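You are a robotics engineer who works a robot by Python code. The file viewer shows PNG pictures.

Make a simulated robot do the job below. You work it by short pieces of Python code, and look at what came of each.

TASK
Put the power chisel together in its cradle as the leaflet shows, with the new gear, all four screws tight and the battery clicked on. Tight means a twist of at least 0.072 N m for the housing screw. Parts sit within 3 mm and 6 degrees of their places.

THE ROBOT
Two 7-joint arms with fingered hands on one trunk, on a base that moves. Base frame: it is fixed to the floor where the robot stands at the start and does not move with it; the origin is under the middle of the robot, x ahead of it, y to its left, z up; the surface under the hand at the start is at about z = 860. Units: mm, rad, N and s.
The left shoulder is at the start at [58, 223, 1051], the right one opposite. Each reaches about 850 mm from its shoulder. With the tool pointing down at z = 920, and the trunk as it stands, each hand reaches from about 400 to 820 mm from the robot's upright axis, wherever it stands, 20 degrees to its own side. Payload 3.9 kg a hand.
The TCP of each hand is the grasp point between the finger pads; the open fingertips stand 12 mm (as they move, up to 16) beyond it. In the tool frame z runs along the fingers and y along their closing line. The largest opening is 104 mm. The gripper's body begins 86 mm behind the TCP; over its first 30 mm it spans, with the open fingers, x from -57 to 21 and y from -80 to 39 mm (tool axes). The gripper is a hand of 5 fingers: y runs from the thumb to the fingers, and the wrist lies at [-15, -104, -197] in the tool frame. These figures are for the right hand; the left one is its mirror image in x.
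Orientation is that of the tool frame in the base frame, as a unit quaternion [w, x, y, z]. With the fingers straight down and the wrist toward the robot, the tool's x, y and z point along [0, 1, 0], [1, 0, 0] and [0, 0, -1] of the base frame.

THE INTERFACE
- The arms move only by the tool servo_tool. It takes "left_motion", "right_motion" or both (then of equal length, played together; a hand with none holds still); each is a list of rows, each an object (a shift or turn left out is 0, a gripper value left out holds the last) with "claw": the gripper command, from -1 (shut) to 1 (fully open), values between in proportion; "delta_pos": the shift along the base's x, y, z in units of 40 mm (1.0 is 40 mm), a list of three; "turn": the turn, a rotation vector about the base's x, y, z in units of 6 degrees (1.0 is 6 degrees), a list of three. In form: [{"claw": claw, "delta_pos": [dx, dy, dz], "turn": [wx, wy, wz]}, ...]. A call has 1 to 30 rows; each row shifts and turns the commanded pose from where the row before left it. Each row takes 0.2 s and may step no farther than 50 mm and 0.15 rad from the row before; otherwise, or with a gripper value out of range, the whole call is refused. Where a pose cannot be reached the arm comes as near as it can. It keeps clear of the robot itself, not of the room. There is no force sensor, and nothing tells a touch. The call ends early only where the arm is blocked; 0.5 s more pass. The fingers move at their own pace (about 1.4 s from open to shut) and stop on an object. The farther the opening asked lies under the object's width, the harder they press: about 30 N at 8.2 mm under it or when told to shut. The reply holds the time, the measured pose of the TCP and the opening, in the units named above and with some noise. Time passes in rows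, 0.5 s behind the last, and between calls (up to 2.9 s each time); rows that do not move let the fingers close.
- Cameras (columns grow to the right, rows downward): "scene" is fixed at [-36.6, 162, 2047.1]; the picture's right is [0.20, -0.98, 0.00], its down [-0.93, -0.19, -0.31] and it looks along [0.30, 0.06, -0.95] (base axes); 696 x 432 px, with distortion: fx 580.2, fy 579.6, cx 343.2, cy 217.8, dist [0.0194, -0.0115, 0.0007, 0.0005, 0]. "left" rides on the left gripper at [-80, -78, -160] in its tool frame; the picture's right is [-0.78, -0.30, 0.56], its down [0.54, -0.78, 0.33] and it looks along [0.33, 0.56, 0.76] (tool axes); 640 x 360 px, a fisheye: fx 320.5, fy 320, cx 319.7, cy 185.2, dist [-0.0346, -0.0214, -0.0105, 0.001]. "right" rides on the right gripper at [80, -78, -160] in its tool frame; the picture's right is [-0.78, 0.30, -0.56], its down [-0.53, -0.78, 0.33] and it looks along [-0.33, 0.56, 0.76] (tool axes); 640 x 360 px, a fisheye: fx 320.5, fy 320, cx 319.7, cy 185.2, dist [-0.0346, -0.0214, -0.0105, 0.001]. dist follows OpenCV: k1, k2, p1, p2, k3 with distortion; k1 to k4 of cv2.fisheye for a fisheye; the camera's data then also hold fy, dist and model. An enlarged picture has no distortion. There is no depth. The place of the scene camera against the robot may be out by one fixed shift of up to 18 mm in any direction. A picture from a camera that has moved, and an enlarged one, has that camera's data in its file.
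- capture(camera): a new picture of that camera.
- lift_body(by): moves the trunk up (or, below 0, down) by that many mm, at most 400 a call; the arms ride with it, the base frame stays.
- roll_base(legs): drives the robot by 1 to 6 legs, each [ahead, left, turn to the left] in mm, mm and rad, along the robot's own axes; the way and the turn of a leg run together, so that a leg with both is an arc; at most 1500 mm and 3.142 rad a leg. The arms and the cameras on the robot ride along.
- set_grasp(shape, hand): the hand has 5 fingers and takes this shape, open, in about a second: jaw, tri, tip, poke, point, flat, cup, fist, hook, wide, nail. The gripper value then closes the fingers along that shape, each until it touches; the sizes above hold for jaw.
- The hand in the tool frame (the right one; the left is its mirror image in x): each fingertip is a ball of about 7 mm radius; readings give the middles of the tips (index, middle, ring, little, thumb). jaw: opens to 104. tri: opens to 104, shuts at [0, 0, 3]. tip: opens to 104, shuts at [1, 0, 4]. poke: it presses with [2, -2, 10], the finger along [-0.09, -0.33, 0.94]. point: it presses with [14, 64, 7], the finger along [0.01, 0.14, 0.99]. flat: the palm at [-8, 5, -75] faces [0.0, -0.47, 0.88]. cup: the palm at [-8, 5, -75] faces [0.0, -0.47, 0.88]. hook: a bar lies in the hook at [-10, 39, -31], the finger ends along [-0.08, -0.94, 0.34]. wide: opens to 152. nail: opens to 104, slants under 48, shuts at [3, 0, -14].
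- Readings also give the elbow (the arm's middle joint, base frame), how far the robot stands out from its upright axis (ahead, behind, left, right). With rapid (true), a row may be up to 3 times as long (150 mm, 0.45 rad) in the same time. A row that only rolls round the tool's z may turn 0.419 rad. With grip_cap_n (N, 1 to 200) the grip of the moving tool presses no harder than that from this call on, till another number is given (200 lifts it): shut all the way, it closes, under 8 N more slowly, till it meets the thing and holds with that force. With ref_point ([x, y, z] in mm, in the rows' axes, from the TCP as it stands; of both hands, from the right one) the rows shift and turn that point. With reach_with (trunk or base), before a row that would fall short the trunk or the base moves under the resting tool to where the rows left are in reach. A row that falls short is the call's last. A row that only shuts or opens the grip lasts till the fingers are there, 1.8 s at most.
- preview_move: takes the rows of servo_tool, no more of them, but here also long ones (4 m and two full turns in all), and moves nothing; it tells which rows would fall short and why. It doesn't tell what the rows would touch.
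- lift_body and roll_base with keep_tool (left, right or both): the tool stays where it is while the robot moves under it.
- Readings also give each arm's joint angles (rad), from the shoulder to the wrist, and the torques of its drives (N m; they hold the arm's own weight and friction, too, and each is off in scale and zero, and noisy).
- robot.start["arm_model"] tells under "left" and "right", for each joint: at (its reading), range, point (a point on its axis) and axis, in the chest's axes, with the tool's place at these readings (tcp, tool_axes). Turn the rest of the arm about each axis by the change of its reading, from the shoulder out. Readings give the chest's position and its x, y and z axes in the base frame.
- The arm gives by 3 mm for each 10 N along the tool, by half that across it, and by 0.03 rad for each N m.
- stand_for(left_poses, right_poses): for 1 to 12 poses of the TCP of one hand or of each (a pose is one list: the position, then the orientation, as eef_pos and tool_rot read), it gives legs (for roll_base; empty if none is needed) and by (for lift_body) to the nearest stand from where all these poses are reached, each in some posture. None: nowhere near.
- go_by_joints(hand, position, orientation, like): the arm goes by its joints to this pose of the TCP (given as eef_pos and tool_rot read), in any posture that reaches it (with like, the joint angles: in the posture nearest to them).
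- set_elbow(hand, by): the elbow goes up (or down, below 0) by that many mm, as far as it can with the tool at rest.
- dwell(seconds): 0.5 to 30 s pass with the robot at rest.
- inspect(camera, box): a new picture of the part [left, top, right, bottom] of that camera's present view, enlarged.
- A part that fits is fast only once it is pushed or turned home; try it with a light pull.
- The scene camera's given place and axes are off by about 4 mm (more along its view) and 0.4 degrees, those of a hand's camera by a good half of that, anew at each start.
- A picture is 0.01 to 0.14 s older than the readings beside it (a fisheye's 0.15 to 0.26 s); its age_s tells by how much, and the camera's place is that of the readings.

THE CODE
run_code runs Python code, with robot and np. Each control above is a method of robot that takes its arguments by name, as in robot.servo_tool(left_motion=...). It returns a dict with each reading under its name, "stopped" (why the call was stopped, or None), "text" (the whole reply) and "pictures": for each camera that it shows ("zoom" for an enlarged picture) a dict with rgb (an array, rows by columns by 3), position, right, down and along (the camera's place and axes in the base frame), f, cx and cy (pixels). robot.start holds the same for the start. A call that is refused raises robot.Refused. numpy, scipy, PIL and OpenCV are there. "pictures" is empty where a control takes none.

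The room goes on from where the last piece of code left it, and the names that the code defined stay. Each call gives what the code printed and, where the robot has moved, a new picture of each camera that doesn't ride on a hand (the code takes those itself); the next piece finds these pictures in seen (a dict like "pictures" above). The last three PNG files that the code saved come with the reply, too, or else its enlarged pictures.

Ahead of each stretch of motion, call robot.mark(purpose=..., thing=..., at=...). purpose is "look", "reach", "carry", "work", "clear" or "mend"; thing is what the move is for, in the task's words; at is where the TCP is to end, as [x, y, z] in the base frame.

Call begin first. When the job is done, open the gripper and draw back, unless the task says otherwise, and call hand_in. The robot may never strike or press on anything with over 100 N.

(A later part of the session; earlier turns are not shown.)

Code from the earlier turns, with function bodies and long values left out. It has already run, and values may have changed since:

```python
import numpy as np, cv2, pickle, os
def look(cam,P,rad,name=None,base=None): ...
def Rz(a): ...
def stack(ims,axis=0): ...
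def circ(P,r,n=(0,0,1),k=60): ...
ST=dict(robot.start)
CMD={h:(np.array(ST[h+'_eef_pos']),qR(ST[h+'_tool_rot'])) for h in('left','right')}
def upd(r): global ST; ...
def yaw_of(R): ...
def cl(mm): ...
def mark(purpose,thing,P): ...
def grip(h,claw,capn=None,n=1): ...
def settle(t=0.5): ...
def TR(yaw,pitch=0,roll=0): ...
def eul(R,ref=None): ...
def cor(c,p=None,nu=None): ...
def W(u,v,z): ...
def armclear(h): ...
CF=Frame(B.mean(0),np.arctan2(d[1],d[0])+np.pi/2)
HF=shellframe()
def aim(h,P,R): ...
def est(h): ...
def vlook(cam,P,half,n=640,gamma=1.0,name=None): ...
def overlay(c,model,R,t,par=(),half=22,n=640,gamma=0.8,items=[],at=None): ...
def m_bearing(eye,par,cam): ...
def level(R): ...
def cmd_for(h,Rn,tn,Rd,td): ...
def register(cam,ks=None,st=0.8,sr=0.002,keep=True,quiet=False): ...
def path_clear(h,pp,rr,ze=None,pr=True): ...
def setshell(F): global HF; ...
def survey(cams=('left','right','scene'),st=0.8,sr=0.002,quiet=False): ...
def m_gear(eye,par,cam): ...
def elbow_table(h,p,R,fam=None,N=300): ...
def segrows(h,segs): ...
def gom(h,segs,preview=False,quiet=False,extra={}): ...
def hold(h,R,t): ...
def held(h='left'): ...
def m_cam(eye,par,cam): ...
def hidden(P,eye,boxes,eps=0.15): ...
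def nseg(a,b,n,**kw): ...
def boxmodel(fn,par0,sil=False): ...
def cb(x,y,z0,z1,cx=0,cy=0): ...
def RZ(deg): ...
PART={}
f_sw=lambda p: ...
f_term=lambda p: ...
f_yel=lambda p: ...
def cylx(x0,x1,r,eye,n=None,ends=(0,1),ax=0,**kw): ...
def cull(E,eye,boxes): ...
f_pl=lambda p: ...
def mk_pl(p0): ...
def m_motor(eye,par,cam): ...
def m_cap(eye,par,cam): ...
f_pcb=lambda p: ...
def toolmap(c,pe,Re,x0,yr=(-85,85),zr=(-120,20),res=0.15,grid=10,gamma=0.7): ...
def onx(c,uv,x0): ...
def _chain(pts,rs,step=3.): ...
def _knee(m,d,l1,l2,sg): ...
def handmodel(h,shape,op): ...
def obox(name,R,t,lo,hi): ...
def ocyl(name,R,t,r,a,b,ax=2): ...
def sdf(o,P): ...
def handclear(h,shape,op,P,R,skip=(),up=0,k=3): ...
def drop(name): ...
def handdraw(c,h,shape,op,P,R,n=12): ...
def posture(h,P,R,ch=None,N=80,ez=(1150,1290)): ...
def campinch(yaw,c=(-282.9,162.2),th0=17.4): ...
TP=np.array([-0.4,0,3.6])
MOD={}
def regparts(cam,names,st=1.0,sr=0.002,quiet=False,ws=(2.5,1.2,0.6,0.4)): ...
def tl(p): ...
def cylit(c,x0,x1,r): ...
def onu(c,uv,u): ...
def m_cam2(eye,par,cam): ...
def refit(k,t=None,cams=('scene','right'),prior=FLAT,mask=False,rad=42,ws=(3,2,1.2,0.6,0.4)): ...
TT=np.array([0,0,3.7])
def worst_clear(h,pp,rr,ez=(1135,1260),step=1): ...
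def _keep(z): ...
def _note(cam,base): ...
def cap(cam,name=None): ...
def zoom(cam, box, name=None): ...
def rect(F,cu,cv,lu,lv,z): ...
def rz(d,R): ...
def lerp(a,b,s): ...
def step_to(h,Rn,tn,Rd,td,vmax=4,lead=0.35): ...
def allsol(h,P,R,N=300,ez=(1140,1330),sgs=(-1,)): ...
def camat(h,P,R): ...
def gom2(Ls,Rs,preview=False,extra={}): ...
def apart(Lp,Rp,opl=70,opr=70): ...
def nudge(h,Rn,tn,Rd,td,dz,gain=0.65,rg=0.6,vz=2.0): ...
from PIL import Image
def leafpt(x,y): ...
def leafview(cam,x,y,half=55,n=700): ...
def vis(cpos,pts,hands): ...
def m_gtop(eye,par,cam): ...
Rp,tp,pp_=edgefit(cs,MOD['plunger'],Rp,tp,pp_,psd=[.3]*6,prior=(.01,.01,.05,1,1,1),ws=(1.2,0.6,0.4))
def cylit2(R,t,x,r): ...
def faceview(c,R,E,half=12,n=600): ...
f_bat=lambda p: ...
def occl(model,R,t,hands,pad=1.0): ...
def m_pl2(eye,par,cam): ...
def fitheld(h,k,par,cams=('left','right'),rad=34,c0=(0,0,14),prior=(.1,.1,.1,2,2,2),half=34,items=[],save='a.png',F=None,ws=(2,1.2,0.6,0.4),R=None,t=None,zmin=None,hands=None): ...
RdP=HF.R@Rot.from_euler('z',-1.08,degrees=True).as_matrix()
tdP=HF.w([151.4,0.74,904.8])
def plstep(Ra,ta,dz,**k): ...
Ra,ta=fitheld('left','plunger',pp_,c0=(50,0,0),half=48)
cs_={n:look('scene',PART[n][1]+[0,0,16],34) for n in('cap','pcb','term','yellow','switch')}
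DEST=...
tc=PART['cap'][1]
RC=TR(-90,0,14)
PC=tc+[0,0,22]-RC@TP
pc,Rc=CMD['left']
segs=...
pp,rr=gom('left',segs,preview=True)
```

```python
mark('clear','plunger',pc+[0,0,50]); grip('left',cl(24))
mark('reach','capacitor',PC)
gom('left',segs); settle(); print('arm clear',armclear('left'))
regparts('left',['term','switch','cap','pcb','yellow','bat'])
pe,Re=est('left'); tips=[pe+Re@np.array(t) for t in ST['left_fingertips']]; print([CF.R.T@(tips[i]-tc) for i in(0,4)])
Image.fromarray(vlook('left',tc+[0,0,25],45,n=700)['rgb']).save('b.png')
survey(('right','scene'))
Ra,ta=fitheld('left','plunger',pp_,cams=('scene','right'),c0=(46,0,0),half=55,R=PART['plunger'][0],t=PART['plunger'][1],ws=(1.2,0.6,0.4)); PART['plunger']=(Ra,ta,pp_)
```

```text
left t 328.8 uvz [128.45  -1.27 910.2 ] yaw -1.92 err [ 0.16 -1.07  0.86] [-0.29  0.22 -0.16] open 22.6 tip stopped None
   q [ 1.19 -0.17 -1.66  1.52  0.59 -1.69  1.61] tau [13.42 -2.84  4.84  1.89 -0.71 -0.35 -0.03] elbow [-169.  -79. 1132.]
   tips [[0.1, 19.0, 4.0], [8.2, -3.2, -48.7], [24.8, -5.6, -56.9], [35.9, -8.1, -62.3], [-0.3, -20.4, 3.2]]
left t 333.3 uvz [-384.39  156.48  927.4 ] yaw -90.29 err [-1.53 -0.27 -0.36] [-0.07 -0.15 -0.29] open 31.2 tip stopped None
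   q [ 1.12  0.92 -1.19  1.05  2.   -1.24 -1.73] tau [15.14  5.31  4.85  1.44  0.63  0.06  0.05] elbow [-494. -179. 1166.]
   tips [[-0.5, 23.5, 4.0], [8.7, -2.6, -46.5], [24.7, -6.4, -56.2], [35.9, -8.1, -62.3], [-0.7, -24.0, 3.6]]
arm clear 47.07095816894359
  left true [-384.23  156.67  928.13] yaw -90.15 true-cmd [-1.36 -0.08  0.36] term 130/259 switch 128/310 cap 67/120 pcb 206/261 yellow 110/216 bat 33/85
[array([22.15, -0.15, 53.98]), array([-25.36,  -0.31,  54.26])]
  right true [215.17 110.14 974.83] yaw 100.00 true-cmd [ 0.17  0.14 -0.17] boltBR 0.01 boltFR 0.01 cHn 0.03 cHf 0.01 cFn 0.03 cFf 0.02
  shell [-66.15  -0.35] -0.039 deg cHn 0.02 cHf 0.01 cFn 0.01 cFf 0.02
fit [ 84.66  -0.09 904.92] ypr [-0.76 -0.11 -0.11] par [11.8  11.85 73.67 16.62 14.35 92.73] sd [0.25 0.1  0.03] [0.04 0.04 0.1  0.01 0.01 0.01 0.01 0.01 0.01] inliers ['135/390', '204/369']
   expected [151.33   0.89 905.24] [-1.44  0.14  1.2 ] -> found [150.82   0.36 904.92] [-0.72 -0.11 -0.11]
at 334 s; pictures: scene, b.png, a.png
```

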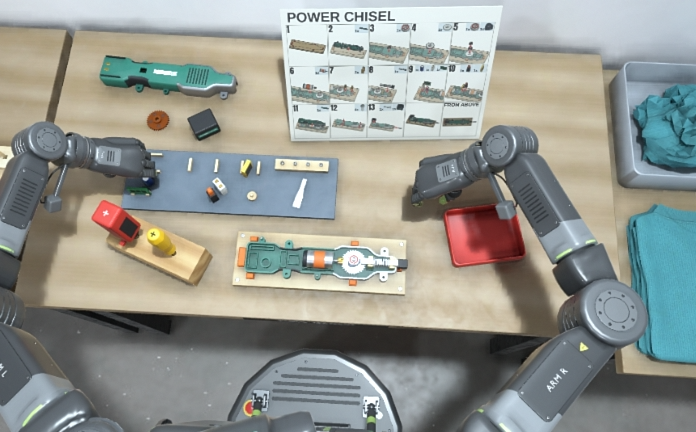

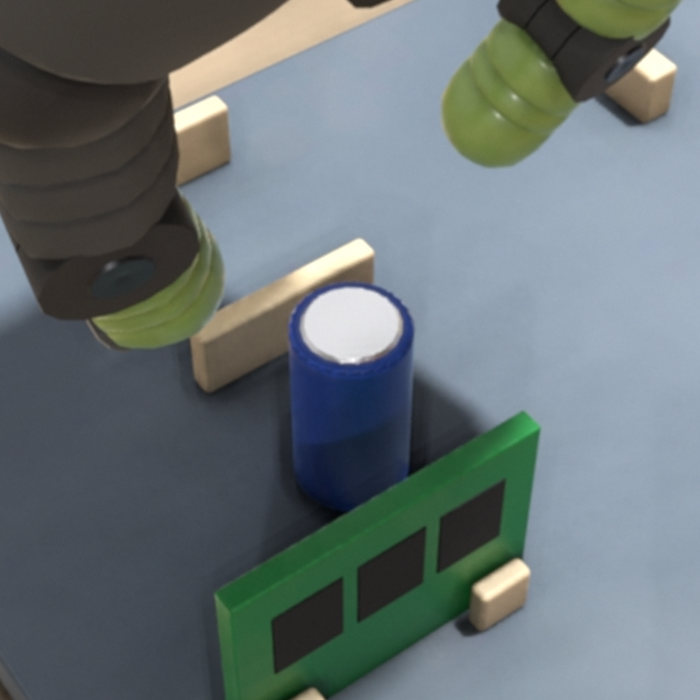

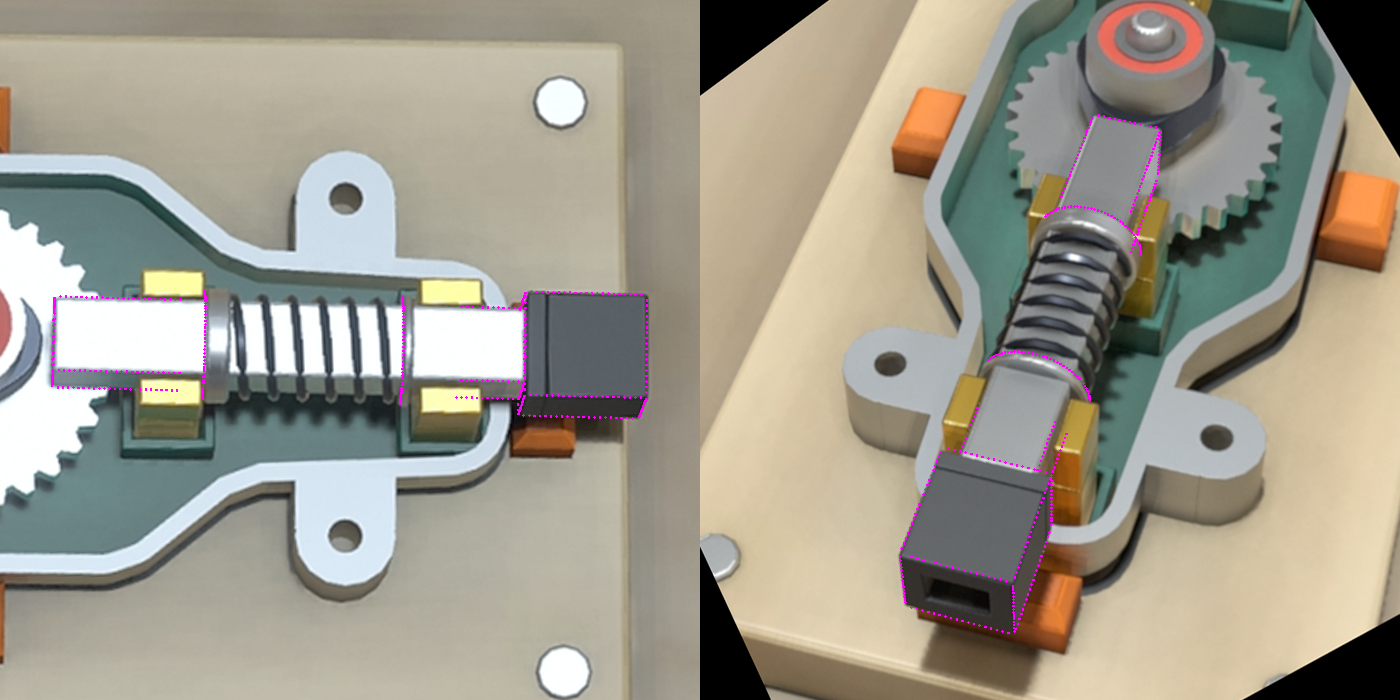

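```python
P1,R1=aim('left',PC+CF.R@[0,0,0],RC); P1=P1+CF.R@[-0.1,0,0]
gom('left',[([(P1+[0,0,16],R1),(P1,R1)],dict(vmax=12,claw=(cl(28),0,0.6)))]); settle()
regparts('left',['term','switch','cap','pcb','yellow','bat'])
pe,Re=est('left'); tips=[pe+Re@np.array(t) for t in ST['left_fingertips']]; print([CF.R.T@(tips[i]-tc) for i in(0,4)])
Image.fromarray(vlook('left',tc+[0,0,20],35,n=700)['rgb']).save('b.png')
```

```text
left t 335.8 uvz [-381.82  156.82  895.1 ] yaw -89.83 err [-0.21 -0.01 -0.3 ] [ 0.04 -0.17  0.02] open 27.0 tip stopped None
   q [ 1.06  0.88 -1.19  0.99  2.01 -1.18 -1.79] tau [14.24  4.82  4.77  1.55  0.73 -0.03  0.02] elbow [-486. -178. 1155.]
   tips [[0.3, 21.0, 4.3], [8.7, -2.6, -46.5], [24.7, -6.4, -56.2], [35.9, -8.1, -62.3], [0.0, -22.3, 3.2]]
  left true [-380.43  157.18  894.44] yaw -89.70 true-cmd [ 1.18  0.34 -0.96] term 130/250 switch 149/287 cap 63/107 pcb 228/262 yellow 135/201 bat 29/78
[array([23.44,  1.39, 20.24]), array([-19.86,   0.61,  21.09])]
at 336 s; pictures: scene, b.png
```

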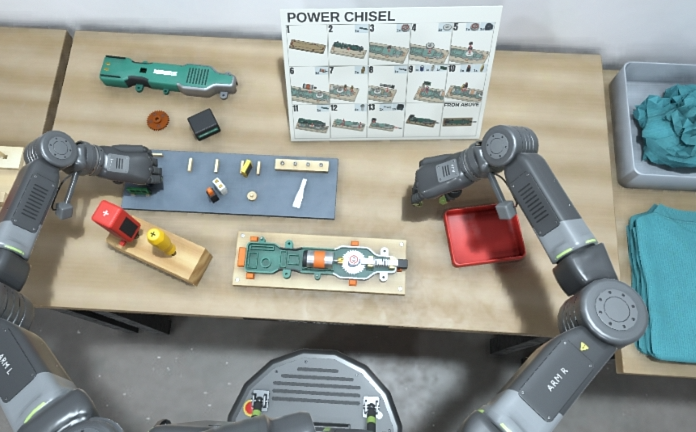

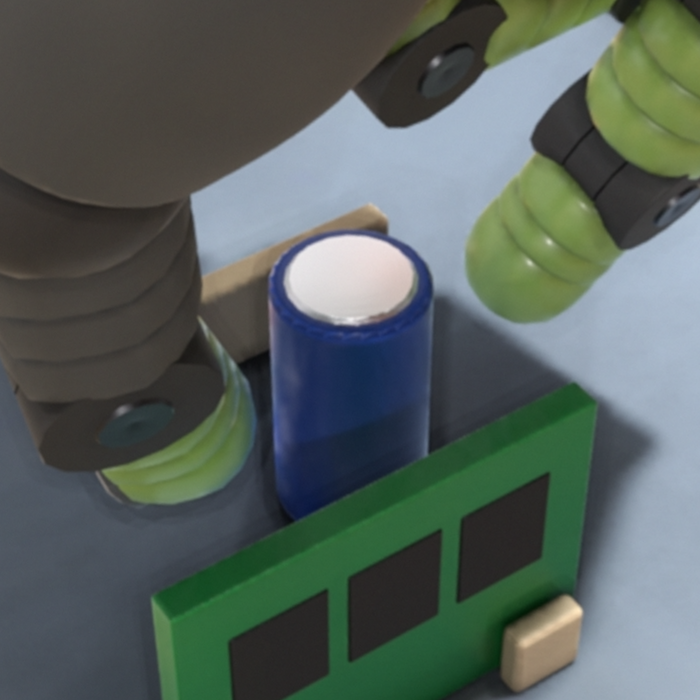

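```python
pc,Rc=CMD['left']; gom('left',[([(pc+CF.R@[-1.0,-0.3,0.3],Rc)],dict(n=1,claw=cl(23)))],quiet=True)
grip('left',-1,5); settle()
regparts('left',['term','switch','pcb','yellow','bat'])
Rk,tk=fitheld('left','cap',PART['cap'][2],cams=('left','scene','right'),c0=(0,0,18),half=28,R=PART['cap'][0],t=tc,F=CF,prior=(.1,.1,.001,2,2,1))
pe,Re=est('left'); tips=[pe+Re@np.array(t) for t in ST['left_fingertips']]; print([Rk.T@(tips[i]-tk) for i in(0,4)])
```

```text
left t 338.4 uvz [-381.42  155.35  894.3 ] yaw -89.83 err [ 1.18 -1.19 -1.4 ] [ 0.04 -0.17  0.02] open 12.0 tip stopped None
   q [ 1.06  0.88 -1.19  0.99  2.01 -1.18 -1.79] tau [14.38  5.52  4.55  1.48  0.69 -0.05  0.02] elbow [-486. -178. 1155.]
   tips [[-1.4, 12.1, 4.9], [8.2, -4.3, -50.8], [25.1, -7.5, -59.4], [36.7, -8.6, -65.6], [-0.4, -14.6, 3.3]]
  left true [-381.54  157.13  894.48] yaw -89.69 true-cmd [ 1.07  0.6  -1.22] term 131/251 switch 149/285 pcb 246/260 yellow 132/198 bat 32/77
fit [-383.39  157.26  870.81] ypr [-0.    1.54 -0.03] par [ 7.84 29.74  6.17] sd [0.27 0.33 0.06] [0.11 0.09 0.08 0.01 0.01 0.01] inliers ['30/53', '14/18', '29/50']
   expected [-382.87  157.24  870.18] [-0. -0.  0.] -> found [-383.39  157.26  870.81] [-0.    1.54 -0.03]
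[array([13.47, -0.23, 18.98]), array([-13.27,   0.2 ,  19.97])]
at 339 s; pictures: scene, a.png
```

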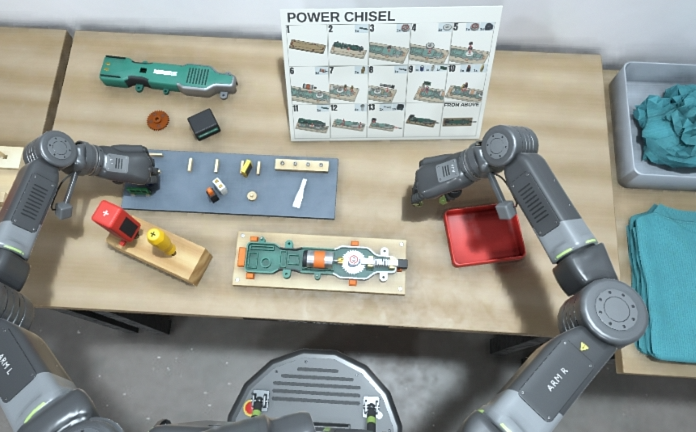

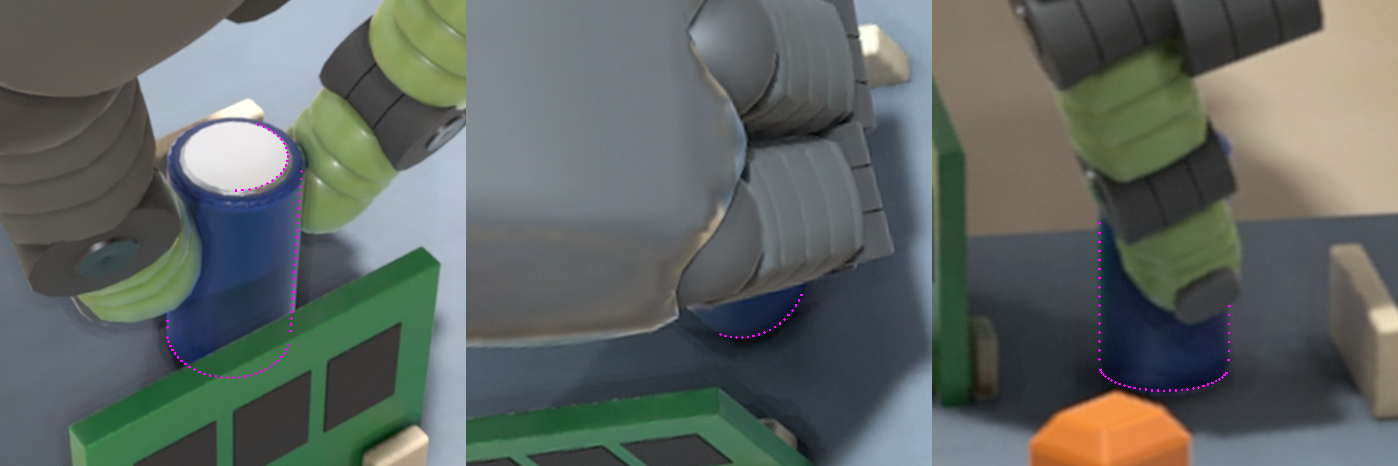

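```python
_occl=occl
def occl(model,R,t,hands,pad=-2.5): return _occl(model,R,t,hands,pad)
hold('left',Rk,tk); drop('cap'); pc,Rc=CMD['left']
Rd=Rz(np.radians(88))@level(Rk); td=DEST['cap']+[0,0,20]
P1,R1=cmd_for('left',Rk,tk,Rd,td); print(CF.l(P1),yaw_of(R1))
segs=[([(pc+[0,0,14],Rc)],dict(n=2,ease=False)),([(pc+[0,0,60],Rc),(W(-320,165,1000),rz(10,Rc)),(W(-190,130,1010),rz(45,Rc)),(W(-118,30,985),rz(-6,R1)),(P1+[0,0,22],R1),(P1,R1)],dict(vmax=34,wmax=0.14))]
pp,rr=gom('left',segs,preview=True); path_clear('left',pp,rr); worst_clear('left',pp,rr,ez=(1130,1260))
print(handclear('left','tip',26,P1-[0,0,20],R1,up=20))
```

```text
[-112.06   -9.69  926.43] -1.8457699939495518
19 rows: every row is in reach
clr [45. 45. 45. 45. 44. 28. 26. 31. 49. 68. 79. 82. 85. 85. 81. 72. 57. 47. 45. 46.] 
margin [0.82 0.81 0.81 0.79 0.76 0.81 0.88 0.99 0.94 0.82 0.72 0.64 0.57 0.49 0.42 0.37 0.24 0.16 0.16 0.18] 
elbow z [1154. 1157. 1160. 1167. 1180. 1189. 1194. 1197. 1202. 1206. 1208. 1205. 1200. 1193. 1183. 1171. 1156. 1139. 1126. 1121.] 
q end [ 1.1   0.51 -1.6   2.18  0.41 -1.82  1.46]
worst clr [45. 45. 45. 45. 44. 28. 26. 31. 49. 48. 49. 57. 61. 63. 64. 67. 52. 47. 60. 45.]
[(62.8, 'motor.b', 'index'), (115.8, 'peg', 'index'), (126.2, 'motor.p', 'palm')]
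at 339 s; pictures: scene
```

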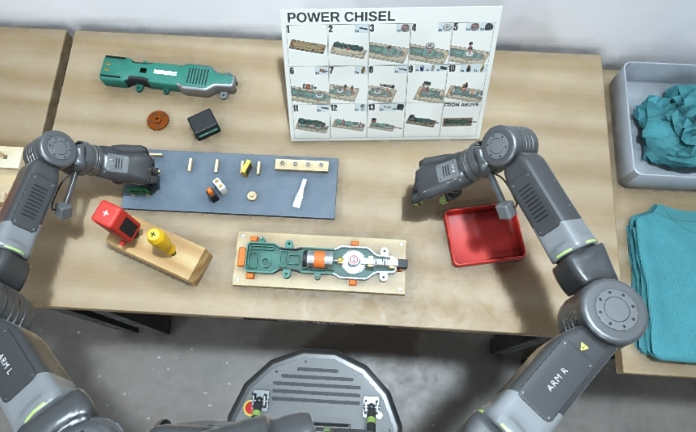

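```python
mark('carry','capacitor',P1-[0,0,19])
gom('left',segs); settle(); survey(); print(armclear('left'))
itc=[(circ(HF.w([-45,-10,890]),8.45,np.array([0,0,1.])),'cyan')]
Rk,tk=fitheld('left','cap',PART['cap'][2],c0=(0,0,5),half=28,prior=(.1,.1,.001,2,2,1),items=itc,ws=(3,2,1.2,0.6,0.4))
```

```text
left t 343.9 uvz [-112.86   -8.2   928.5 ] yaw -2.24 err [-0.8   1.49  2.07] [-0.26 -0.04 -0.4 ] open 11.9 tip stopped None
   q [ 1.08  0.51 -1.56  2.19  0.4  -1.84  1.42] tau [12.28  0.88  4.26  2.51 -0.79 -0.37 -0.01] elbow [-386. -112. 1111.]
   tips [[-1.4, 12.1, 4.9], [7.8, -2.8, -56.5], [24.7, -4.5, -64.0], [37.1, -6.1, -68.5], [-0.4, -14.6, 3.3]]
  left true [-112.48   -9.06  927.54] yaw -2.13 true-cmd [-0.43  0.63  1.11] cHn 0.10 cHf 0.09
  right true [216.38 110.13 974.67] yaw 100.01 true-cmd [ 1.38  0.13 -0.33] boltBR 0.02 boltFR 0.02 cHn 0.00 cHf 0.01 cFn 0.01 cFf 0.01
  shell [-66.15  -0.36] -0.032 deg cHn 0.03 cHf 0.00 cFn 0.01 cFf 0.03
46.87350173996532
fit [-112.91  -10.38  903.22] ypr [87.55 -0.24  1.44] par [ 7.84 29.74  6.17] sd [0.26 0.29 0.06] [0.11 0.1  0.08 0.01 0.01 0.01] inliers ['51/70', '42/87']
   expected [-46.44 -10.08 903.84] [87.59  0.33 -0.21] -> found [-46.75 -10.05 903.22] [87.58 -0.24  1.44]
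at 344 s; pictures: scene, a.png
```

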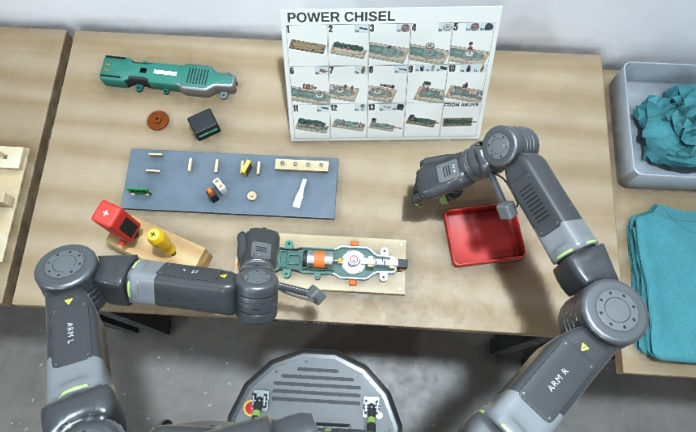

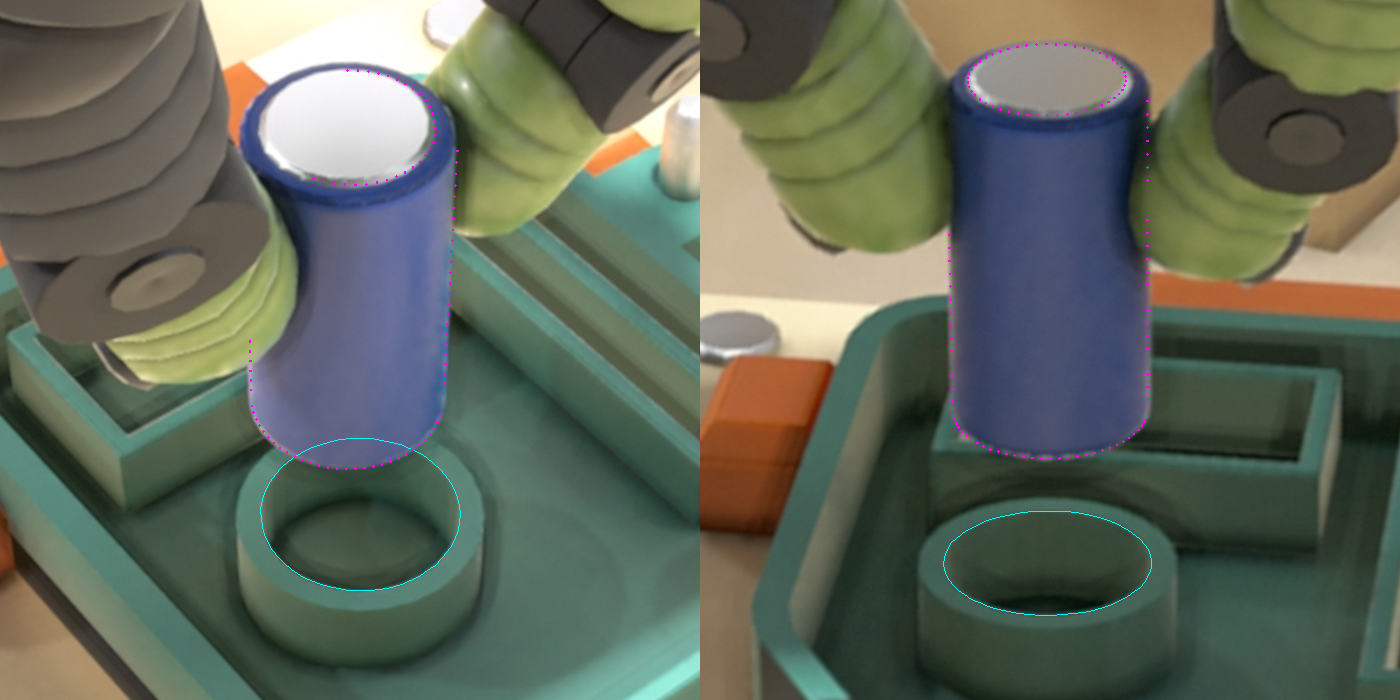

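```python
nudge('left',Rk,tk,level(Rk),DEST['cap'],11,gain=0.75,vz=4)
Rk,tk=fitheld('left','cap',PART['cap'][2],c0=(0,0,8),half=24,prior=(.1,.1,.001,2,2,1),items=itc); print(HF.R.T@(tk-DEST['cap']))
```

```text
fit [-111.47  -10.35  891.61] ypr [87.71 -0.49  0.62] par [ 7.84 29.74  6.18] sd [0.3  0.32 0.06] [0.13 0.13 0.09 0.01 0.01 0.01] inliers ['47/69', '35/64']
   expected [-45.1  -10.3  891.87] [87.75 -0.06  0.55] -> found [-45.31 -10.03 891.61] [87.75 -0.49  0.62]
[-0.3  -0.05 10.11]
at 346 s; pictures: scene, a.png
```

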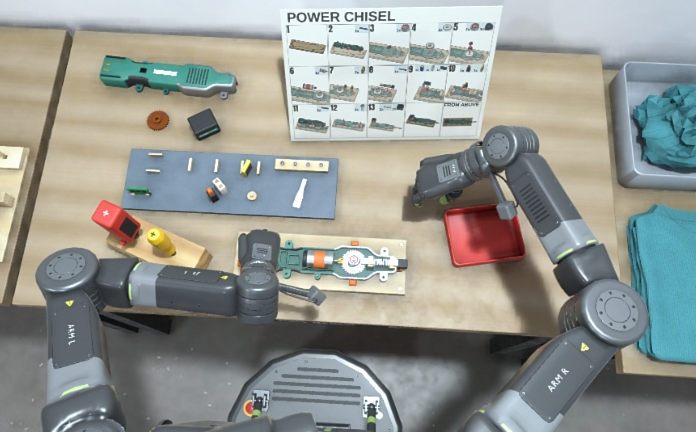

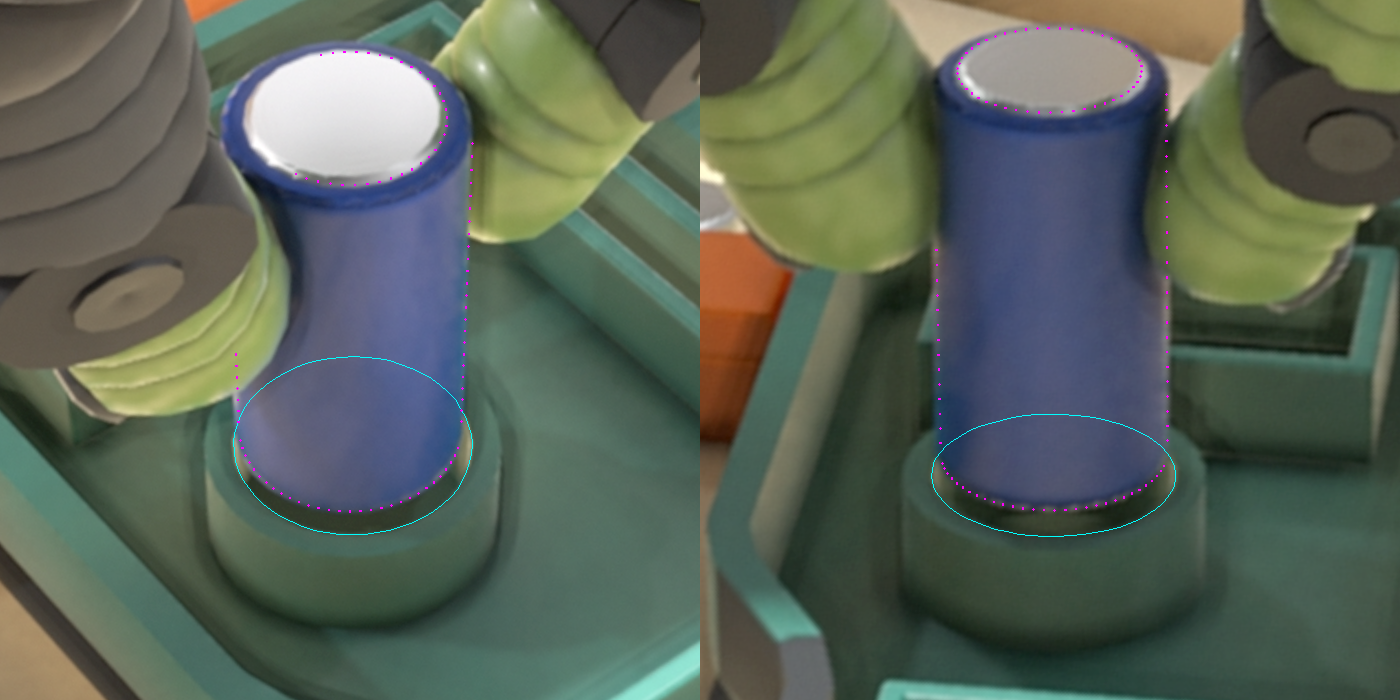

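```python
def down_(h,R,t,dz,du=0,dv=0,n=None):
    hold(h,R,t); pc,Rc=CMD[h]; gom(h,[([(pc+CF.R@[du,dv,-dz],Rc)],dict(n=n or max(1,int(round(dz/2.2))),ease=False))],quiet=True); settle(); survey(quiet=True)
down_('left',Rk,tk,4.5,du=0.1)
Rk,tk=fitheld('left','cap',PART['cap'][2],c0=(0,0,12),half=24,prior=(.1,.1,.001,2,2,1),items=itc,zmin=891,ws=(3,2,1.2,0.6,0.4)); print(HF.R.T@(tk-DEST['cap']))
```

```text
fit [-112.32   -9.71  886.32] ypr [87.76 -1.44  1.9 ] par [ 7.84 29.74  6.17] sd [0.47 0.44 0.06] [0.25 0.22 0.1  0.01 0.01 0.01] inliers ['41/48', '29/60']
   expected [-45.49  -9.9  886.34] [87.82 -0.46  0.71] -> found [-46.17  -9.38 886.32] [87.79 -1.44  1.9 ]
[-1.15  0.6   4.82]
at 347 s; pictures: scene, a.png
```

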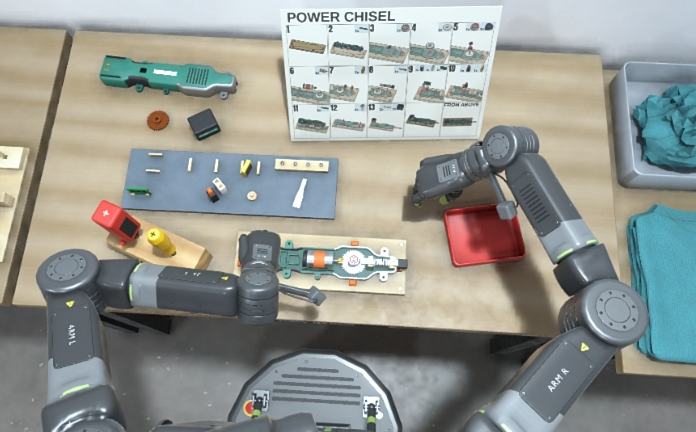

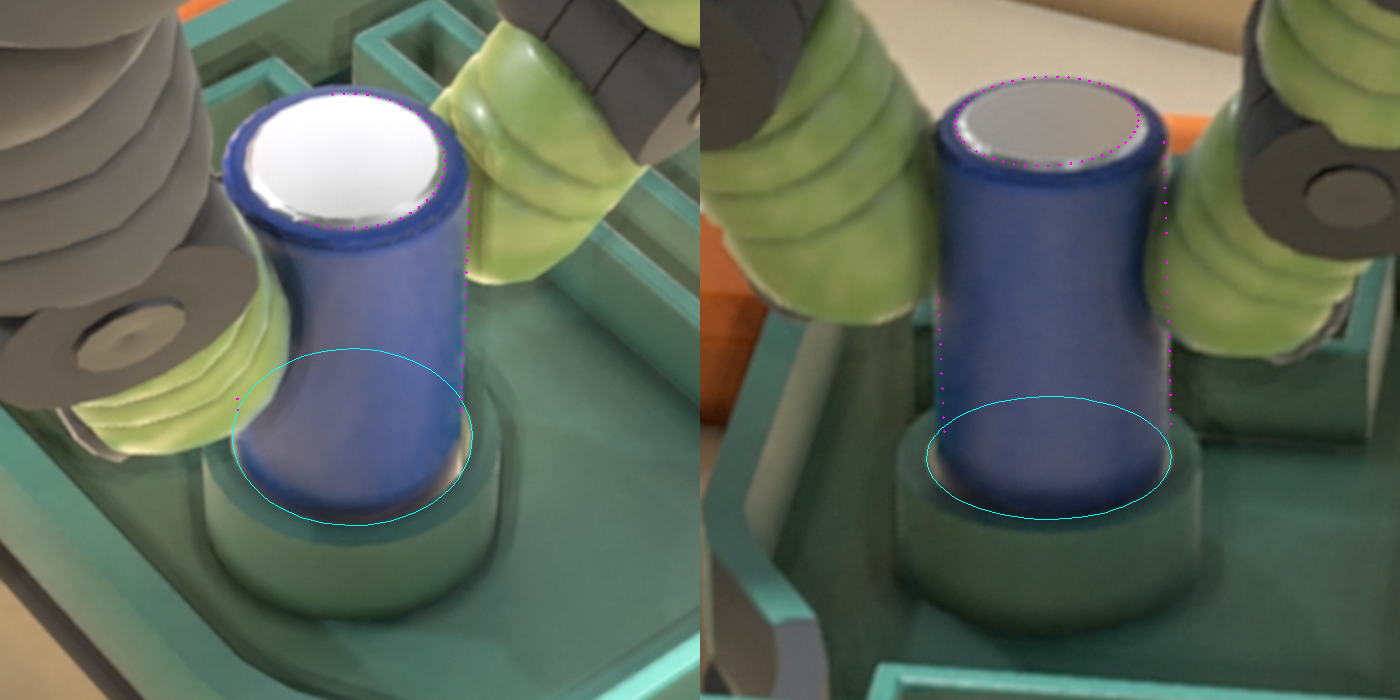

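```python
PART['cap']=(HF.R.copy(),DEST['cap'].copy(),PART['cap'][2]); ocyl('cap',HF.R,DEST['cap'],8.2,0,30)
Rt,tt,pt_=PART['term']
for pi,ro in((0,0),(0,10),(0,20),(0,30)):
    R=TR(43.6,pi,ro); P=tt+[0,0,25]-R@TP; print(pi,ro,'wrist',CF.l(P+R@[15,-104,-197]).round(0),handclear('left','tip',42,P,R,skip=('term',),up=30,k=3)); allsol('left',P,R,ez=(1110,1260))
    R=TR(0,pi,ro); P=DEST['term']+[0,0,25]-R@TP; print('   place',handclear('left','tip',38,P,R,up=30,k=2)); allsol('left',P,R,ez=(1090,1190))
```

```text
0 0 wrist [-164.   64. 1095.] [(5.3, 'switch.k', 'middle'), (13.3, 'switch.b', 'thumb'), (15.4, 'blk2', 'index')]
  elbow [-402. -122. 1115.] clr 6 margin 0.37 [ 1.05  0.57 -1.31  1.59  0.49 -1.64  1.72]
  elbow [-407. -106. 1158.] clr 21 margin 0.46 [ 1.22  0.59 -1.57  1.59  0.64 -1.55  1.85]
  elbow [-400.  -88. 1210.] clr 45 margin 0.59 [ 1.43  0.56 -1.88  1.59  0.81 -1.42  2.  ]
  elbow [-383.  -76. 1252.] clr 63 margin 0.44 [ 1.6   0.49 -2.12  1.59  0.94 -1.29  2.11]
   place [(19.2, 'cap', 'thumb'), (96.7, 'motor.b', 'index')]
  elbow [-450. -174. 1097.] clr 76 margin 0.28 [ 0.88  0.75 -1.37  2.24  0.36 -1.53  1.4 ]
  elbow [-453. -150. 1139.] clr 74 margin 0.28 [ 1.09  0.76 -1.61  2.24  0.42 -1.47  1.56]
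  elbow [-447. -128. 1179.] clr 78 margin 0.28 [ 1.29  0.74 -1.83  2.24  0.46 -1.4   1.7 ]
0 10 wrist [-139.   89. 1095.] [(10.9, 'switch.k', 'middle'), (13.4, 'switch.b', 'thumb'), (15.4, 'blk2', 'index')]
  elbow [-370. -106. 1112.] clr 5 margin 0.24 [ 1.06  0.46 -1.3   1.46  0.48 -1.76  1.58]
  elbow [-376.  -89. 1158.] clr 26 margin 0.34 [ 1.24  0.48 -1.58  1.46  0.69 -1.66  1.73]
  elbow [-370.  -74. 1203.] clr 52 margin 0.46 [ 1.42  0.46 -1.84  1.46  0.87 -1.54  1.85]
  elbow [-349.  -62. 1253.] clr 82 margin 0.42 [ 1.6   0.38 -2.14  1.46  1.07 -1.38  1.96]
   place [(18.9, 'cap', 'thumb'), (93.1, 'motor.b', 'index')]
  elbow [-420. -145. 1099.] clr 65 margin 0.28 [ 0.96  0.63 -1.47  2.19  0.35 -1.72  1.38]
  elbow [-419. -120. 1143.] clr 66 margin 0.32 [ 1.16  0.63 -1.69  2.19  0.45 -1.66  1.54]
  elbow [-410.  -99. 1188.] clr 73 margin 0.32 [ 1.35  0.6  -1.89  2.19  0.53 -1.58  1.69]
0 20 wrist [-114.  112. 1089.] [(13.5, 'switch.b', 'thumb'), (15.0, 'switch.k', 'ring'), (15.3, 'blk2', 'index')]
  elbow [-337.  -91. 1114.] clr 5 margin 0.15 [ 1.09  0.35 -1.31  1.29  0.47 -1.86  1.46]
  elbow [-342.  -75. 1157.] clr 32 margin 0.25 [ 1.26  0.37 -1.59  1.29  0.72 -1.76  1.6 ]
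  elbow [-335.  -62. 1201.] clr 61 margin 0.37 [ 1.42  0.34 -1.87  1.29  0.94 -1.64  1.71]
  elbow [-313.  -51. 1247.] clr 95 margin 0.40 [ 1.58  0.27 -2.16  1.29  1.17 -1.48  1.81]
   place [(17.9, 'cap', 'thumb'), (80.0, 'motor.b', 'palm')]
  elbow [-387. -127. 1092.] clr 52 margin 0.11 [ 0.98  0.52 -1.51  2.13  0.32 -1.9   1.32]
  elbow [-384.  -98. 1143.] clr 45 margin 0.19 [ 1.2   0.51 -1.74  2.13  0.47 -1.82  1.51]
0 30 wrist [ -90.  135. 1076.] [(13.6, 'switch.b', 'thumb'), (15.3, 'blk2', 'index'), (17.7, 'switch.k', 'thumb')]
  elbow [-298.  -82. 1112.] clr 6 margin 0.08 [ 1.1   0.23 -1.31  1.1   0.41 -1.93  1.31]
  elbow [-303.  -66. 1154.] clr 37 margin 0.17 [ 1.26  0.25 -1.61  1.1   0.71 -1.84  1.46]
  elbow [-293.  -52. 1200.] clr 75 margin 0.31 [ 1.43  0.21 -1.94  1.1   1.02 -1.7   1.58]
   place [(16.5, 'cap', 'thumb'), (65.6, 'motor.b', 'palm')]
  elbow [-353.  -98. 1112.] clr 33 margin 0.00 [ 1.1   0.4  -1.67  2.05  0.38 -2.01  1.35]
  elbow [-342.  -73. 1164.] clr 41 margin 0.09 [ 1.3   0.37 -1.87  2.05  0.57 -1.92  1.55]
at 347 s; pictures: none, as the robot has not moved
```

```python
hold('left',Rk,tk); pc,Rc=CMD['left']; gom('left',[([(pc+CF.R@[0.2,-0.1,-3.4],Rc)],dict(n=2,ease=False))],quiet=True)
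RT=TR(43.6,0,10); PT_=tt+[0,0,25]-RT@TP
pc,Rc=CMD['left']
segs=[([(pc+[0,0,16],Rc)],dict(n=1,ease=False)),([(pc+[0,0,50],Rc),(W(-150,80,985),TR(20,0,11)),(PT_+[0,0,75]+CF.R@[8,-6,0],TR(41,0,10)),(PT_+[0,0,42],RT)],dict(vmax=34,wmax=0.14,claw=(cl(42),0.2,0.7)))]
pp,rr=gom('left',segs,preview=True); path_clear('left',np.r_[pp,[PT_+[0,0,20],PT_]],np.r_[rr,[RT,RT]]); worst_clear('left',pp,rr,ez=(1110,1260));
print([handclear('left','tip',42,p,R,k=1)[0] for p,R in zip(pp,rr)])
```

```text
11 rows: every row is in reach
clr [52. 49. 47. 43. 42. 43. 43. 43. 40. 35. 29. 25. 20.  7.] 
margin [0.22 0.19 0.15 0.08 0.06 0.08 0.09 0.1  0.12 0.11 0.15 0.17 0.21 0.25] 
elbow z [1104. 1111. 1117. 1125. 1132. 1138. 1142. 1145. 1146. 1145. 1137. 1132. 1123. 1115.] 
q end [ 1.07  0.46 -1.32  1.46  0.5  -1.76  1.59]
worst clr [47. 46. 46. 43. 42. 41. 42. 38. 33. 28. 24. 19.]
[(11.6, 'cap', 'thumb'), (13.3, 'cap', 'thumb'), (23.6, 'cap', 'thumb'), (44.1, 'cap', 'thumb'), (53.6, 'cap', 'thumb'), (66.4, 'cap', 'thumb'), (86.2, 'cap', 'thumb'), (66.5, 'switch.k', 'index'), (54.7, 'switch.k', 'index'), (48.6, 'switch.k', 'index'), (29.7, 'switch.k', 'thumb'), (21.8, 'switch.k', 'thumb')]
at 348 s; pictures: scene
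```

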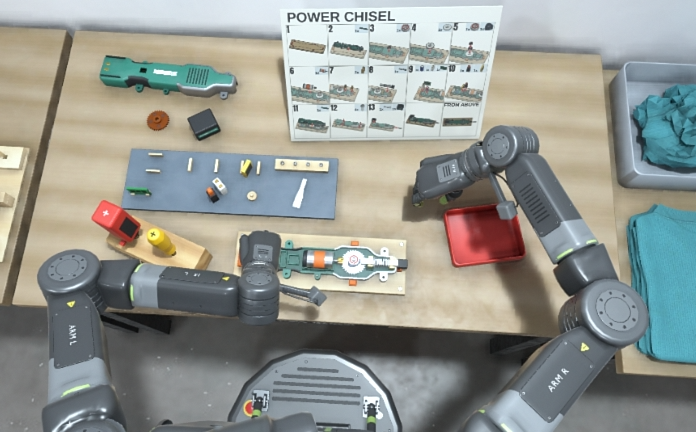

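```python
mark('clear','capacitor',pc+[0,0,45]); grip('left',cl(25))
gom('left',[([(pc+[0,0,45],Rc)],dict(n=2))],quiet=True)
mark('reach','terminal block',PT_)
r=upd(robot.set_elbow(hand='left',by=90)); print(r['stopped'],CF.l(ST['left_elbow']))
segs=[([(W(-145,70,980),TR(18,0,11)),(PT_+[0,0,72]+CF.R@[8,-6,0],TR(41,0,10)),(PT_+[0,0,42],RT)],dict(vmax=34,wmax=0.14,claw=(cl(42),0.1,0.7)))]
pp,rr=gom('left',segs,preview=True); o=path_clear('left',np.r_[pp,[PT_+[0,0,20],PT_]],np.r_[rr,[RT,RT]])
gom('left',segs); settle(); print('arm clear',armclear('left'))
regparts('left',['term','switch','pcb','yellow','bat'])
pe,Re=est('left'); tips=[pe+Re@np.array(t) for t in ST['left_fingertips']]; print([Rt.T@(tips[i]-tt) for i in(0,4)])
Image.fromarray(vlook('left',tt+[0,0,30],50,n=700)['rgb']).save('b.png')
survey(('right','scene'))
Rk,tk=fitheld('left','cap',PART['cap'][2],cams=('scene','right'),c0=(0,0,15),half=24,R=HF.R,t=DEST['cap'],prior=(.03,.03,.001,1,1,2),items=itc,zmin=891); PART['cap']=(Rk,tk,PART['cap'][2])
```

```text
left t 349.5 uvz [-110.48   -9.95  908.8 ] yaw -1.99 err [ 0.27 -0.3   1.27] [-0.12 -0.01 -0.17] open 23.2 tip stopped None
   q [ 1.04  0.51 -1.58  2.15  0.35 -1.8   1.43] tau [12.22  0.44  4.32  2.58 -0.77 -0.34 -0.02] elbow [-389. -117. 1101.]
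   tips [[0.0, 20.1, 4.4], [9.2, -4.6, -49.2], [24.9, -7.1, -56.2], [36.6, -6.6, -63.0], [-0.2, -21.0, 2.6]]
None [-376.43  -74.78 1211.3 ]
9 rows: every row is in reach
clr [80. 84. 91. 95. 95. 92. 89. 82. 69. 63. 50. 40.] 
margin [0.29 0.3  0.3  0.3  0.3  0.31 0.31 0.31 0.33 0.34 0.38 0.41] 
elbow z [1212. 1216. 1223. 1226. 1227. 1226. 1224. 1221. 1211. 1205. 1195. 1185.] 
q end [ 1.36  0.48 -1.74  1.46  0.81 -1.6   1.8 ]
left t 353.8 uvz [-224.97  149.55  939.8 ] yaw 43.31 err [-0.67 -1.02 -0.63] [-0.27 -0.09 -0.29] open 38.3 tip stopped None
   q [ 1.43  0.5  -1.72  1.53  0.86 -1.67  1.78] tau [16.14  0.58  5.05 -0.01 -0.76 -0.46  0.03] elbow [-382.  -79. 1210.]
   tips [[-0.3, 28.8, 5.4], [9.1, -3.4, -46.7], [24.9, -7.1, -56.2], [36.5, -8.2, -62.3], [-0.4, -28.6, 3.0]]
arm clear 63.69111910931582
  left true [-224.22  149.94  940.07] yaw 43.16 true-cmd [ 0.08 -0.63 -0.36] term 205/332 switch 63/214 pcb 8/28 yellow 144/192 bat 199/369
[array([-0.56, 28.29, 64.87]), array([ -0.5 , -29.11,  67.25])]
  right true [216.28 110.22 974.67] yaw 100.00 true-cmd [ 1.28  0.22 -0.33] boltBR 0.02 boltFR 0.01 cHn 0.01 cHf 0.02 cFn 0.02 cFf 0.01
  shell [-66.15  -0.35] -0.038 deg cHn 0.02 cHf 0.01 cFn 0.01 cFf 0.02
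fit [-111.62  -10.69  881.81] ypr [-0.04  0.75 -1.  ] par [ 7.84 29.74  6.17] sd [0.37 0.45 0.06] [0.21 0.18 0.08 0.01 0.01 0.01] inliers ['45/82', '39/82']
   expected [-45.02  -9.98 881.5 ] [0. 0. 0.] -> found [-45.46 -10.37 881.81] [-0.01  0.75 -1.  ]
at 354 s; pictures: scene, b.png, a.png
```

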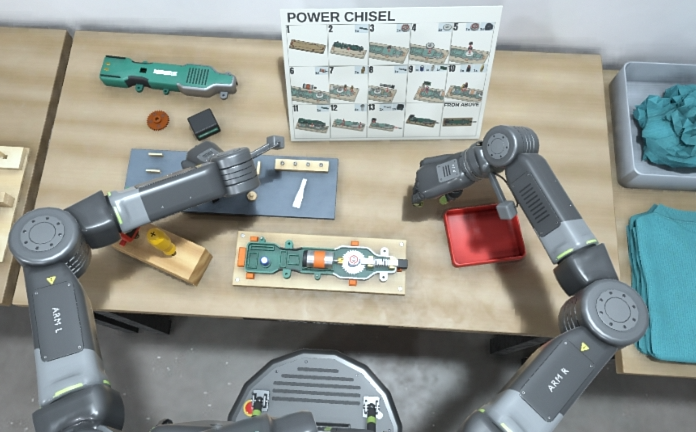

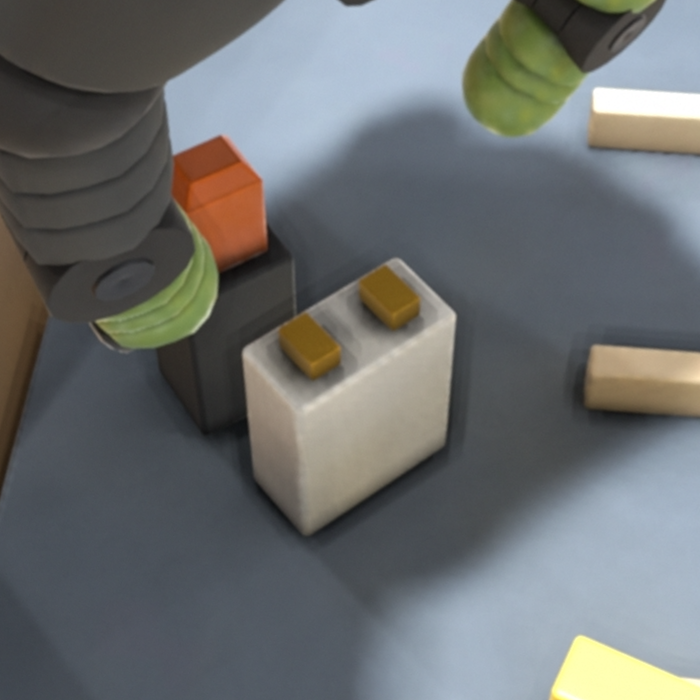

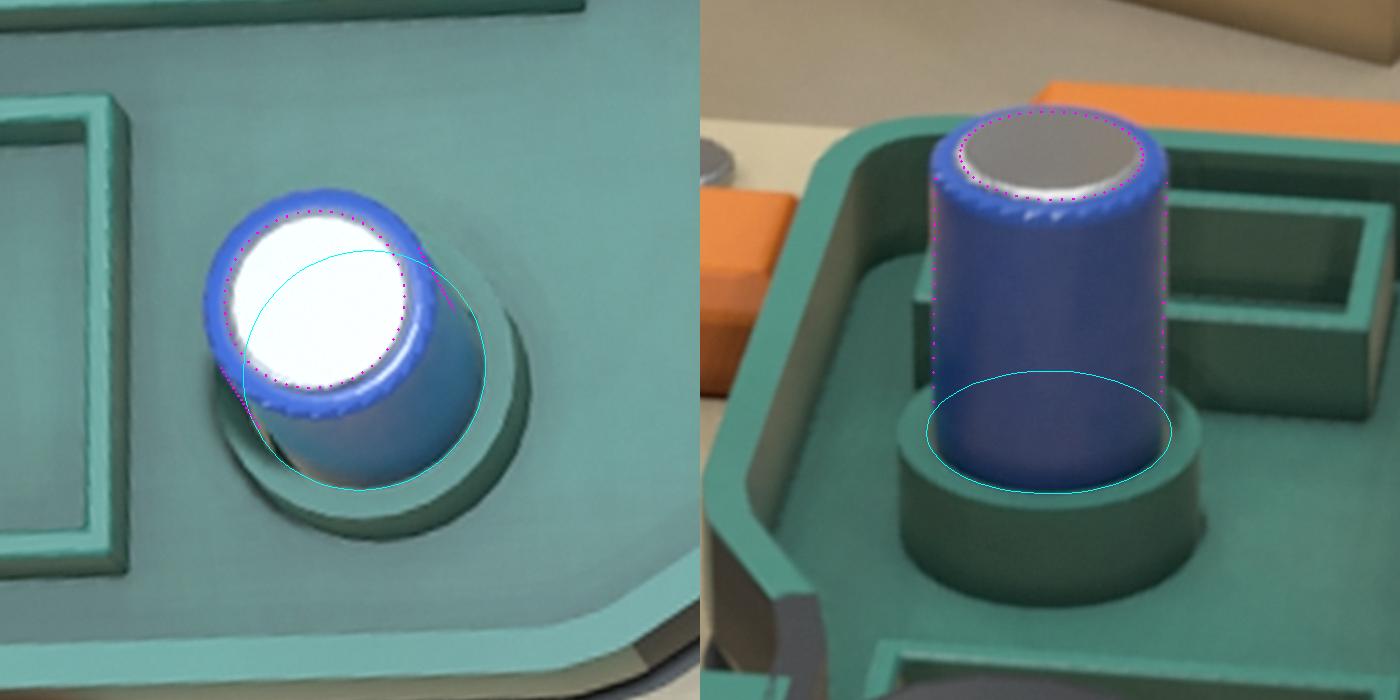

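```python
P1,R1=aim('left',PT_+[0,0,0.5],RT); pc,Rc=CMD['left']; P1[:2]=lerp(pc[:2],P1[:2],0.6)
gom('left',[([(P1+[0,0,20],R1),(P1,R1)],dict(vmax=14))]); settle(); print('arm clear',armclear('left'))
regparts('left',['term','switch','yellow','bat'])
pe,Re=est('left'); tips=[pe+Re@np.array(t) for t in ST['left_fingertips']]; e=[Rt.T@(tips[i]-tt) for i in(0,4)]; print(e)
m=(e[0]+e[1])/2
if abs(m[0])<1.5 and abs(m[1])<1.3:
    grip('left',-1,6); settle(); regparts('left',['switch','yellow','bat'])
    Ra,ta=fitheld('left','term',pt_,cams=('left','right'),c0=(0,0,20),half=32,R=Rt,t=tt,F=CF,prior=(.1,.1,.1,2,2,1))
```

```text
left t 355.7 uvz [-224.83  149.83  897.3 ] yaw 43.78 err [-0.48 -1.11 -1.99] [-0.26 -0.09 -0.26] open 38.3 tip stopped None
   q [ 1.35  0.47 -1.73  1.46  0.81 -1.61  1.8 ] tau [16.41  0.91  4.86  0.21 -0.73 -0.49  0.  ] elbow [-376.  -80. 1184.]
   tips [[-0.3, 28.8, 5.4], [9.1, -3.4, -46.7], [24.9, -7.1, -56.2], [36.5, -8.2, -62.3], [-0.4, -28.6, 3.0]]
arm clear 39.51630029157026
  left true [-224.68  151.07  898.36] yaw 43.57 true-cmd [-0.33  0.12 -0.93] term 225/322 switch 48/107 yellow 161/192 bat 236/427
[array([-0.32, 29.42, 23.16]), array([  0.15, -27.98,  25.53])]
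left t 357.3 uvz [-224.71  149.92  897.3 ] yaw 43.67 err [-0.37 -1.03 -1.99] [-0.37 -0.05 -0.37] open 23.8 tip stopped None
   q [ 1.35  0.47 -1.73  1.46  0.81 -1.61  1.8 ] tau [16.3   0.88  4.8   0.56 -0.75 -0.57 -0.03] elbow [-376.  -80. 1184.]
   tips [[0.2, 16.8, 4.8], [8.6, -2.6, -49.0], [24.7, -7.1, -58.0], [36.6, -8.3, -64.1], [0.1, -21.3, 2.7]]
  left true [-224.88  151.11  898.46] yaw 43.50 true-cmd [-0.54  0.16 -0.83] switch 33/83 yellow 186/192 bat 235/415
fit [-225.36  149.99  869.68] ypr [43.47 -0.18  0.2 ] par [13.76 27.39 34.19  7.93  4.48 38.21  7.  ] sd [0.15 0.16 0.26] [0.13 0.05 0.09 0.01 0.01 0.01 0.01 0.01 0.01 0.01] inliers ['127/247', '61/216']
   expected [-224.46  150.41  869.82] [43.61  0.   -0.  ] -> found [-225.36  149.99  869.68] [43.47 -0.18  0.2 ]
at 358 s; pictures: scene, a.png
```

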